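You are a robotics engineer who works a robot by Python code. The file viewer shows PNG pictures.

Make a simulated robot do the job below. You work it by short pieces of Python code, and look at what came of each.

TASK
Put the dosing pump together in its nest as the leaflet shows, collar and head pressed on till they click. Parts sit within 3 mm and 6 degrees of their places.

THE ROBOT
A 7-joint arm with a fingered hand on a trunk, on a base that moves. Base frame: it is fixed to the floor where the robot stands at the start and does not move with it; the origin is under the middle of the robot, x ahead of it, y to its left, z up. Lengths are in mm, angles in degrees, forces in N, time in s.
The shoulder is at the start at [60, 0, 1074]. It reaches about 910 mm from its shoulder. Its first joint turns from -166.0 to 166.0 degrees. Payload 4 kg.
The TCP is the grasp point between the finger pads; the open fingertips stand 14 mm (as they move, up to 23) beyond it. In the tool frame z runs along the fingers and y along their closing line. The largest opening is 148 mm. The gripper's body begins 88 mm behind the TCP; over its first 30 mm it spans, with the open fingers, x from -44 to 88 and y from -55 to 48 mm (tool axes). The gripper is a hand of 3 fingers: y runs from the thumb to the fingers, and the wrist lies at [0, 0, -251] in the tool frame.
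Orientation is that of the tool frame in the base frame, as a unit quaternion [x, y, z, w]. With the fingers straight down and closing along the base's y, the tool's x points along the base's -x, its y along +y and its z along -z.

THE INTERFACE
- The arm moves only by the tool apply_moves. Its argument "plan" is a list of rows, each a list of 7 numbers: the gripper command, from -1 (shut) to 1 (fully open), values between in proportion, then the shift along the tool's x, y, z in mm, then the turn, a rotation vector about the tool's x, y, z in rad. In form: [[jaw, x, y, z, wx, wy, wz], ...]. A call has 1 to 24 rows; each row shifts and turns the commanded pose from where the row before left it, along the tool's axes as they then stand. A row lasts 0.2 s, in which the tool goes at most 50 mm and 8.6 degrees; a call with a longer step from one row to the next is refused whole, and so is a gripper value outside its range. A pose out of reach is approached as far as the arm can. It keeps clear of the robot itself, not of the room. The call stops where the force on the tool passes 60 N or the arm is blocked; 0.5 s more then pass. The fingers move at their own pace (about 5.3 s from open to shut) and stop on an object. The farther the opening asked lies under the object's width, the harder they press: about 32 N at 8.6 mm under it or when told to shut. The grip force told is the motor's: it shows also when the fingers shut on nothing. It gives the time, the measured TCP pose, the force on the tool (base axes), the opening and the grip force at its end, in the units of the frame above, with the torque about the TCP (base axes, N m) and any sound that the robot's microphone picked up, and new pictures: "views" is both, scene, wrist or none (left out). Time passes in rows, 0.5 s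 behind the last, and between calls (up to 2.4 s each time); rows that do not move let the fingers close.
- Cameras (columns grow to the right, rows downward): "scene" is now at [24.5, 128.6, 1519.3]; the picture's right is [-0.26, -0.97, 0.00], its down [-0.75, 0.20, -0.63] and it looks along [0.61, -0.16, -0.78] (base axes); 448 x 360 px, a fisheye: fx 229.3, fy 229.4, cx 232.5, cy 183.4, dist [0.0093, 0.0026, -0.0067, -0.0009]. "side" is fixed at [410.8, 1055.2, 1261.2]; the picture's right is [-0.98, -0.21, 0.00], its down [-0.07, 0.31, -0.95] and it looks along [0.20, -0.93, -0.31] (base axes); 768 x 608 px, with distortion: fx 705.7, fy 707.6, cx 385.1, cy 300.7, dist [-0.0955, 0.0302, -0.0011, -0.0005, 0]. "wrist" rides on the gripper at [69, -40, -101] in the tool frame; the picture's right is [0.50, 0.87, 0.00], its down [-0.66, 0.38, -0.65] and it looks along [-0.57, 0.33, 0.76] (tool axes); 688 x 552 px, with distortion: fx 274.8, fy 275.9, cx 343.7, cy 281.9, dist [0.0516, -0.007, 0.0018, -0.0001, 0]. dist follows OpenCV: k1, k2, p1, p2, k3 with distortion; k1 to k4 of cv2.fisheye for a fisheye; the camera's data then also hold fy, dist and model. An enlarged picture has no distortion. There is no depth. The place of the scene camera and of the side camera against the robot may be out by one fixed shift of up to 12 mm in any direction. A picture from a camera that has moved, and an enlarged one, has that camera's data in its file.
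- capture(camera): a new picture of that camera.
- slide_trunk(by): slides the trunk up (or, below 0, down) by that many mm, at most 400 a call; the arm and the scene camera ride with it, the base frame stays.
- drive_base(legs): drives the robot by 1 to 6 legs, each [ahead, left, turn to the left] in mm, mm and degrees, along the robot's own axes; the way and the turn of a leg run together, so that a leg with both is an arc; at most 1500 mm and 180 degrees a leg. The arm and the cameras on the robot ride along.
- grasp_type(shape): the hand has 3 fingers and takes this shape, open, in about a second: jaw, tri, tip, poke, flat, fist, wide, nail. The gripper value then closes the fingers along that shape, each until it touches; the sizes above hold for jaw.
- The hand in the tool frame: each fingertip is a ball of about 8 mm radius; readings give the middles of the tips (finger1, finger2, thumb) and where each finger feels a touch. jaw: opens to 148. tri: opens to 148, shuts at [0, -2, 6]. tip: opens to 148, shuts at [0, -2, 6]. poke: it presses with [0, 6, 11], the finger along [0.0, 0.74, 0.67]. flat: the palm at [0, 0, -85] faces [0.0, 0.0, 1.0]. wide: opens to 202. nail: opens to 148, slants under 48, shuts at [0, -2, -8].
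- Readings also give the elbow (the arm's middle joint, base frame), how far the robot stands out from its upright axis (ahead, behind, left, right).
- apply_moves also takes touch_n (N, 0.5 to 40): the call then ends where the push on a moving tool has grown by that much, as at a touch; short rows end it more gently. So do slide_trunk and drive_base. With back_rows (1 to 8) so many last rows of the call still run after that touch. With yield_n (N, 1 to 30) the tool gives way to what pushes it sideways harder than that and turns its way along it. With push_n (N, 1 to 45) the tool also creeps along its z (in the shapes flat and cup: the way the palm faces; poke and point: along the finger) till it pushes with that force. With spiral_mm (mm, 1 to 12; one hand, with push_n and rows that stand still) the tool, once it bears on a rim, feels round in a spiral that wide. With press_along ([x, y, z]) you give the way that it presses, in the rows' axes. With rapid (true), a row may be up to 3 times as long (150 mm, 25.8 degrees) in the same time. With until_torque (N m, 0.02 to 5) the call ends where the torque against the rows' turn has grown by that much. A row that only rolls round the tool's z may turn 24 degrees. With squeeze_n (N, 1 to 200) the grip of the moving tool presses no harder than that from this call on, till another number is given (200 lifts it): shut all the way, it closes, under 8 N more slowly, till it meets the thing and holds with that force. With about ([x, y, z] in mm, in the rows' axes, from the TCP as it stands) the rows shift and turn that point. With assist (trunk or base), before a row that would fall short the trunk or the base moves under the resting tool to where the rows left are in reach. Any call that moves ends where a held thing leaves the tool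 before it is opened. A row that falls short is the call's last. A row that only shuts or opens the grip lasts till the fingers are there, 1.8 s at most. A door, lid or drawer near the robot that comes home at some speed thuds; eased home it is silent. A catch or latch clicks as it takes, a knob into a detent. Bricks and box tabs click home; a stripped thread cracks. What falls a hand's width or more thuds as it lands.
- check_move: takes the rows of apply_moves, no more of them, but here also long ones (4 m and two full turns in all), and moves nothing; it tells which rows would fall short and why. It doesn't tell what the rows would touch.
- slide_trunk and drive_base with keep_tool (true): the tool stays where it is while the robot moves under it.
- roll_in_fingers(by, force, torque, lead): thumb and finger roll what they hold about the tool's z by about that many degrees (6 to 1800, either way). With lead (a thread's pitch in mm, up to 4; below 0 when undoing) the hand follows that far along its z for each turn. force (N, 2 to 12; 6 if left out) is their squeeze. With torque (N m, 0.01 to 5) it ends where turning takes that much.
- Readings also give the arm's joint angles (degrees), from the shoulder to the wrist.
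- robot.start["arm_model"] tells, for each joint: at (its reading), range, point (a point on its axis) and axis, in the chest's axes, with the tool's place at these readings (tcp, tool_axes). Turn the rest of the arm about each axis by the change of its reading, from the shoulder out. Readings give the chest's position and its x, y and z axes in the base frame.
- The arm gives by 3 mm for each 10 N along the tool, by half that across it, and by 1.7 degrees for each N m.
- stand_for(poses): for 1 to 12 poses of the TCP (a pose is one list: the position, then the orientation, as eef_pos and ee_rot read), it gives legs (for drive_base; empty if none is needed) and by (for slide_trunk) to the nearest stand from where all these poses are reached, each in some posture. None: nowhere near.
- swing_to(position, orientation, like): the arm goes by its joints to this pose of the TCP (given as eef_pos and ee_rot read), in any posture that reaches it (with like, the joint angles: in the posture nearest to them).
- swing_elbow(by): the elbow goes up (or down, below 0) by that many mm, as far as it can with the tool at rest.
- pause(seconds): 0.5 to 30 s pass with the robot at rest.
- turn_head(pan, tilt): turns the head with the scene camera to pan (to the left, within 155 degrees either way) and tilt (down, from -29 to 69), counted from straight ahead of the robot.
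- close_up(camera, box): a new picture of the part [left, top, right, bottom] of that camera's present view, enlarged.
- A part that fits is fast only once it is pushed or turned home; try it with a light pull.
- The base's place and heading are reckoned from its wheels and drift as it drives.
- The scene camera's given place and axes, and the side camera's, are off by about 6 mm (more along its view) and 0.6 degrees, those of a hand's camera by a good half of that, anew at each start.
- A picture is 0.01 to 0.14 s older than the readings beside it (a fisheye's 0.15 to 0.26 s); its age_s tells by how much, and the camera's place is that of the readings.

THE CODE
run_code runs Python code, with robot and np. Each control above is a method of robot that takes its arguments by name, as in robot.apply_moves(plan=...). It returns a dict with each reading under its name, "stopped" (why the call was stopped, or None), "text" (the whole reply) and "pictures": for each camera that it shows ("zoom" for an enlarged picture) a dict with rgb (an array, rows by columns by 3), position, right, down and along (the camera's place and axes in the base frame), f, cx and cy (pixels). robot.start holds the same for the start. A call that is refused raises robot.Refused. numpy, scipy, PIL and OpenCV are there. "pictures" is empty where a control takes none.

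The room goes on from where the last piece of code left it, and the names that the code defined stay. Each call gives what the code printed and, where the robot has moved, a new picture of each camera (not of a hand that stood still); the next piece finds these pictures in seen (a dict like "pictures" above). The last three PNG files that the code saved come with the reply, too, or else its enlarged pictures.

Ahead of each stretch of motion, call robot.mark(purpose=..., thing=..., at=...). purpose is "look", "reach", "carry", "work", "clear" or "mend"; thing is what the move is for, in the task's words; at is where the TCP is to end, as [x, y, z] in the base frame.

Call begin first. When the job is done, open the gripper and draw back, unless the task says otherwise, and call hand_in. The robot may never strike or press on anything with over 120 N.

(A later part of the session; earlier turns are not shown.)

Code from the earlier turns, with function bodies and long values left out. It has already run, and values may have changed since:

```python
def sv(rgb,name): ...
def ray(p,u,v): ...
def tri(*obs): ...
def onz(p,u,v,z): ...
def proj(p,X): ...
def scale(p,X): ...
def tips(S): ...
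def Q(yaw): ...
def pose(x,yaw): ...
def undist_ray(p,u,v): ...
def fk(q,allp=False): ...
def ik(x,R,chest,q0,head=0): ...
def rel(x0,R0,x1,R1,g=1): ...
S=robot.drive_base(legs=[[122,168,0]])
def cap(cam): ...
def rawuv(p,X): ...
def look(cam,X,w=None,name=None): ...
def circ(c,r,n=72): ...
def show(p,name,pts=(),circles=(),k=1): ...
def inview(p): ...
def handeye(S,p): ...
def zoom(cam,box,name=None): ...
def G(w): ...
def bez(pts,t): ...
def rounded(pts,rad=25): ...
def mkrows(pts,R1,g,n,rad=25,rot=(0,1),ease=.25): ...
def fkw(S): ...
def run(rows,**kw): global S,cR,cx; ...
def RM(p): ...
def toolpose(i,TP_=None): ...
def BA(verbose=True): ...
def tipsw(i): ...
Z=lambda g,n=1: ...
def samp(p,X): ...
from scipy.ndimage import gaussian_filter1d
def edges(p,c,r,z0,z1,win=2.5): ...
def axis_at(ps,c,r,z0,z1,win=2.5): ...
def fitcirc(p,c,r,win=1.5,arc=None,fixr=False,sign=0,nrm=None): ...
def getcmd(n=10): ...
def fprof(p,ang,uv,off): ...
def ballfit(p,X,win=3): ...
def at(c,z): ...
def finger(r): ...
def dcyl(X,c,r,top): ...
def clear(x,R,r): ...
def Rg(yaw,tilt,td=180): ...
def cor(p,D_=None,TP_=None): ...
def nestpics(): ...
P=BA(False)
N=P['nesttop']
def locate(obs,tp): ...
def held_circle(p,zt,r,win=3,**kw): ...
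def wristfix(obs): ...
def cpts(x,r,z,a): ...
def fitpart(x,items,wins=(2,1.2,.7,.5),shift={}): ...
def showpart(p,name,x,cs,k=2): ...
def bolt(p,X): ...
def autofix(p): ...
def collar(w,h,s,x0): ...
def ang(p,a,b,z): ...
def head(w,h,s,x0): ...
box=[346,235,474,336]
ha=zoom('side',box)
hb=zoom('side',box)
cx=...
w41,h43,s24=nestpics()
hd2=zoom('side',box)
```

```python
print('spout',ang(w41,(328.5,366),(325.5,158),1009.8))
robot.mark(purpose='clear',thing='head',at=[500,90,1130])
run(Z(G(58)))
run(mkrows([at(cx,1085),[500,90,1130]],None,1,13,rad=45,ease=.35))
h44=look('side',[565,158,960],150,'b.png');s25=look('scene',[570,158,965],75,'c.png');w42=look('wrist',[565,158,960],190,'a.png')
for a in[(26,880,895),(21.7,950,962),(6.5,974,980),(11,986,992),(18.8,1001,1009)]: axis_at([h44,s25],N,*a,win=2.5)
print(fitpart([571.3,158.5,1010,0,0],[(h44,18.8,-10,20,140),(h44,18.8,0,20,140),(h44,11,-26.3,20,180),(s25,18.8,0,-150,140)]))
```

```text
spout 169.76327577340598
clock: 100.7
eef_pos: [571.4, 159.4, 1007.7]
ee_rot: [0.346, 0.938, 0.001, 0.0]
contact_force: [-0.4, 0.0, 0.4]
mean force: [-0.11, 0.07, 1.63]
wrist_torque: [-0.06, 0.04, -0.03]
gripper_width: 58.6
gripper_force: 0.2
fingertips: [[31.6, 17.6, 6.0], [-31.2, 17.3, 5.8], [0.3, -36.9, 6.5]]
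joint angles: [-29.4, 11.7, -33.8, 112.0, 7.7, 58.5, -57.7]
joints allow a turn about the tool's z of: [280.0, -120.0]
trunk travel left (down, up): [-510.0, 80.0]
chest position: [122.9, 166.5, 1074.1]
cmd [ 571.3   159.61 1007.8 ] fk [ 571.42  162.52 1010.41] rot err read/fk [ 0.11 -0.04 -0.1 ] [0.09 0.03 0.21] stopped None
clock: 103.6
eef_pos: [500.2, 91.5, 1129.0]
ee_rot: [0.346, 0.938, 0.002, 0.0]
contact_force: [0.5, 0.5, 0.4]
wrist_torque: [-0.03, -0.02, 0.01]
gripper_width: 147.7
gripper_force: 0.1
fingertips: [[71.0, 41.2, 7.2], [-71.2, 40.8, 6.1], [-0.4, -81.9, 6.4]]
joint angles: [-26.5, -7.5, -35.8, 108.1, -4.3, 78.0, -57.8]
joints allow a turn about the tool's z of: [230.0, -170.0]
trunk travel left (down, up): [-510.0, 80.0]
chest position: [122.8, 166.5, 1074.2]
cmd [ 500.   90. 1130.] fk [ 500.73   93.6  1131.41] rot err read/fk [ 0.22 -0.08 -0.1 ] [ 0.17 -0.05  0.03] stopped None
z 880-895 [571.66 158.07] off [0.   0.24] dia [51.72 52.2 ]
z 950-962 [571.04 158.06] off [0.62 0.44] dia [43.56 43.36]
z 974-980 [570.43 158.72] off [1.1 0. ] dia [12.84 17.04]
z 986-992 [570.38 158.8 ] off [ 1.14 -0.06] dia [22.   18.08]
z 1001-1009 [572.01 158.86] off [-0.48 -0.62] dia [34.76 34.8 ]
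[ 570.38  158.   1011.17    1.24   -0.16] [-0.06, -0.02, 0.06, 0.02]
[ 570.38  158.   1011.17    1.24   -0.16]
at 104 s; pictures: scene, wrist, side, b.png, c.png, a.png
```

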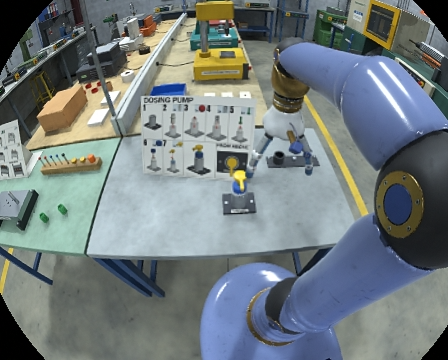

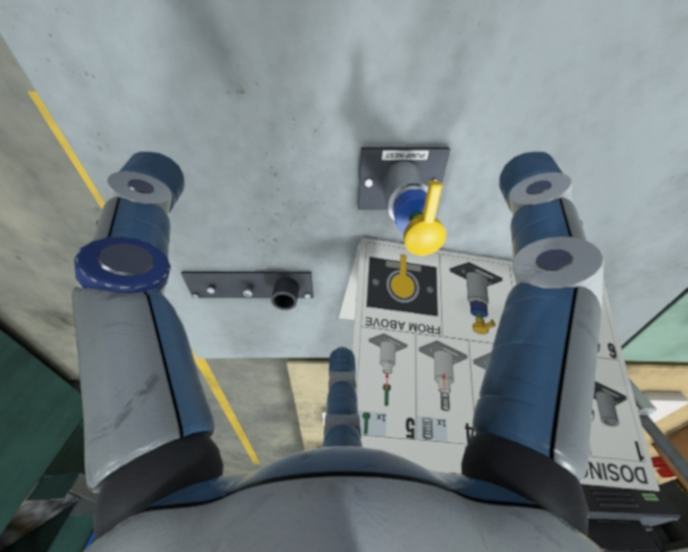

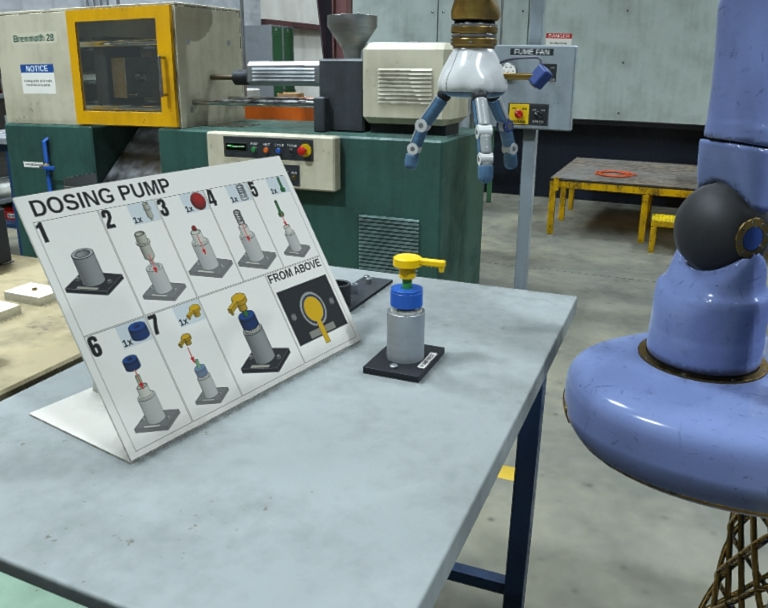

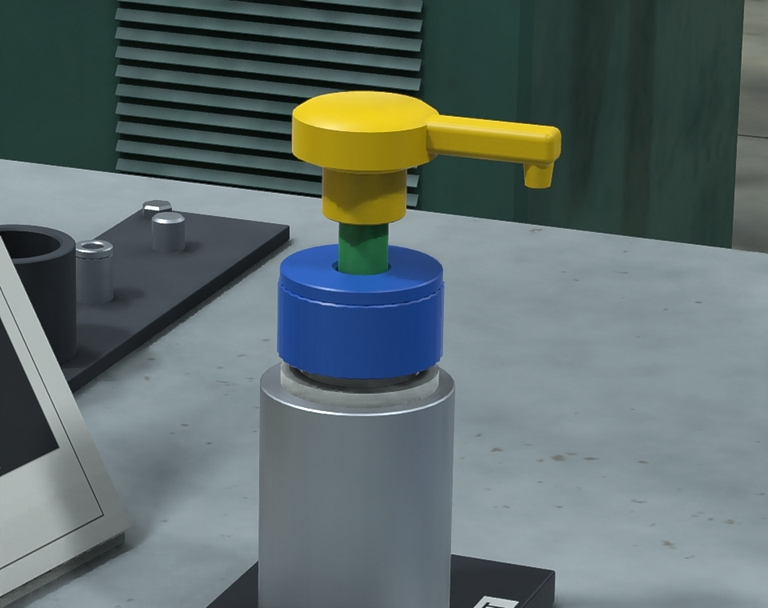

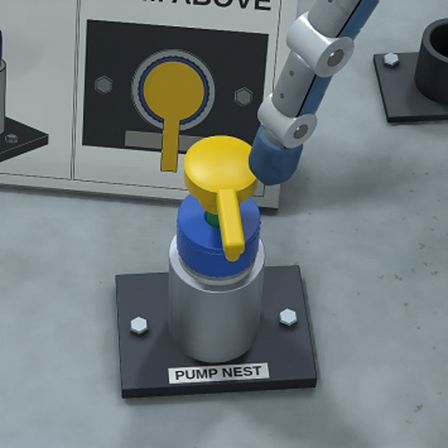

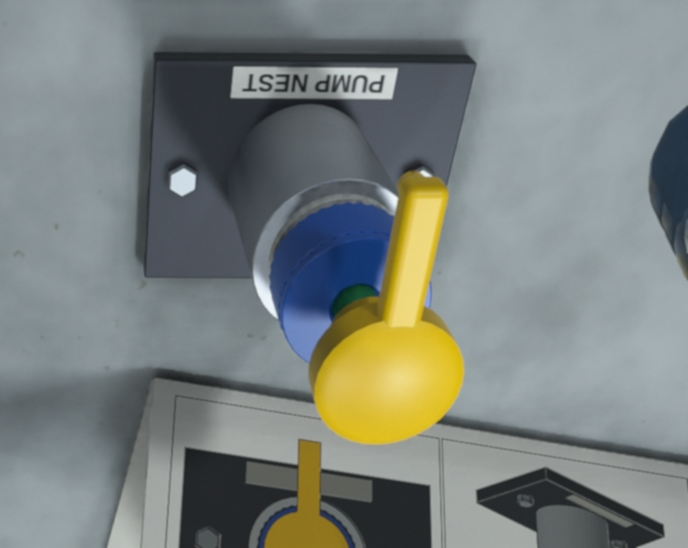

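```python
print('spout',ang(w42,(401,325),(424,199),1010.5),'nest front',ang(w42,(154,61),(477,64),870)+90)
```

```text
spout 171.86630205518915 nest front 169.04519254907166
at 104 s; pictures: none, as the robot has not moved
```

```python
wristfix([(w42,477,64,P['nestFL']),(w42,154,61,P['nestFR']),(w42,182.5,182,P['boltR']),(w42,145,277,P['nestBR'])])
def spoutang(p,c,z,a0=171):
    e=np.array([np.cos(np.radians(a0)),np.sin(np.radians(a0)),0]);n=np.array([-e[1],e[0],0]);s=np.linspace(27,46,20);t=np.arange(-12,12,.04)
    I=samp(p,at(c,z)+s[:,None,None]*e+t[None,:,None]*n);f=(I[...,0]-I[...,2])/(I.sum(2)+30);g=gaussian_filter1d(f,5,axis=1,order=1)
    return [round(a0+np.degrees(np.polyfit(s,t[k],1)[0]),2) for k in(g.argmax(1),g.argmin(1))]
c=[570.4,158.2]
print(spoutang(w42,c,1008),spoutang(s25,c,1008),'before release',spoutang(w41,c,1008),spoutang(s24,c,1008))
print(fitcirc(w42,at(c,1011.1),18.8,2,arc=(-60,150))[0],N)
```

```text
tool [ 500.12   91.89 1128.  ] [-0.08  0.39 -1.   -0.12 -0.04  0.04] 8.855366177118707
[np.float64(170.37), np.float64(170.47)] [np.float64(187.15), np.float64(170.74)] before release [np.float64(170.01), np.float64(169.84)] [np.float64(180.83), np.float64(169.97)]
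[ 570.22  158.09 1011.1 ] [571.62 158.34 938.06]
at 104 s; pictures: none, as the robot has not moved
```

Request:
hand_in()

```text
Handed in.
```

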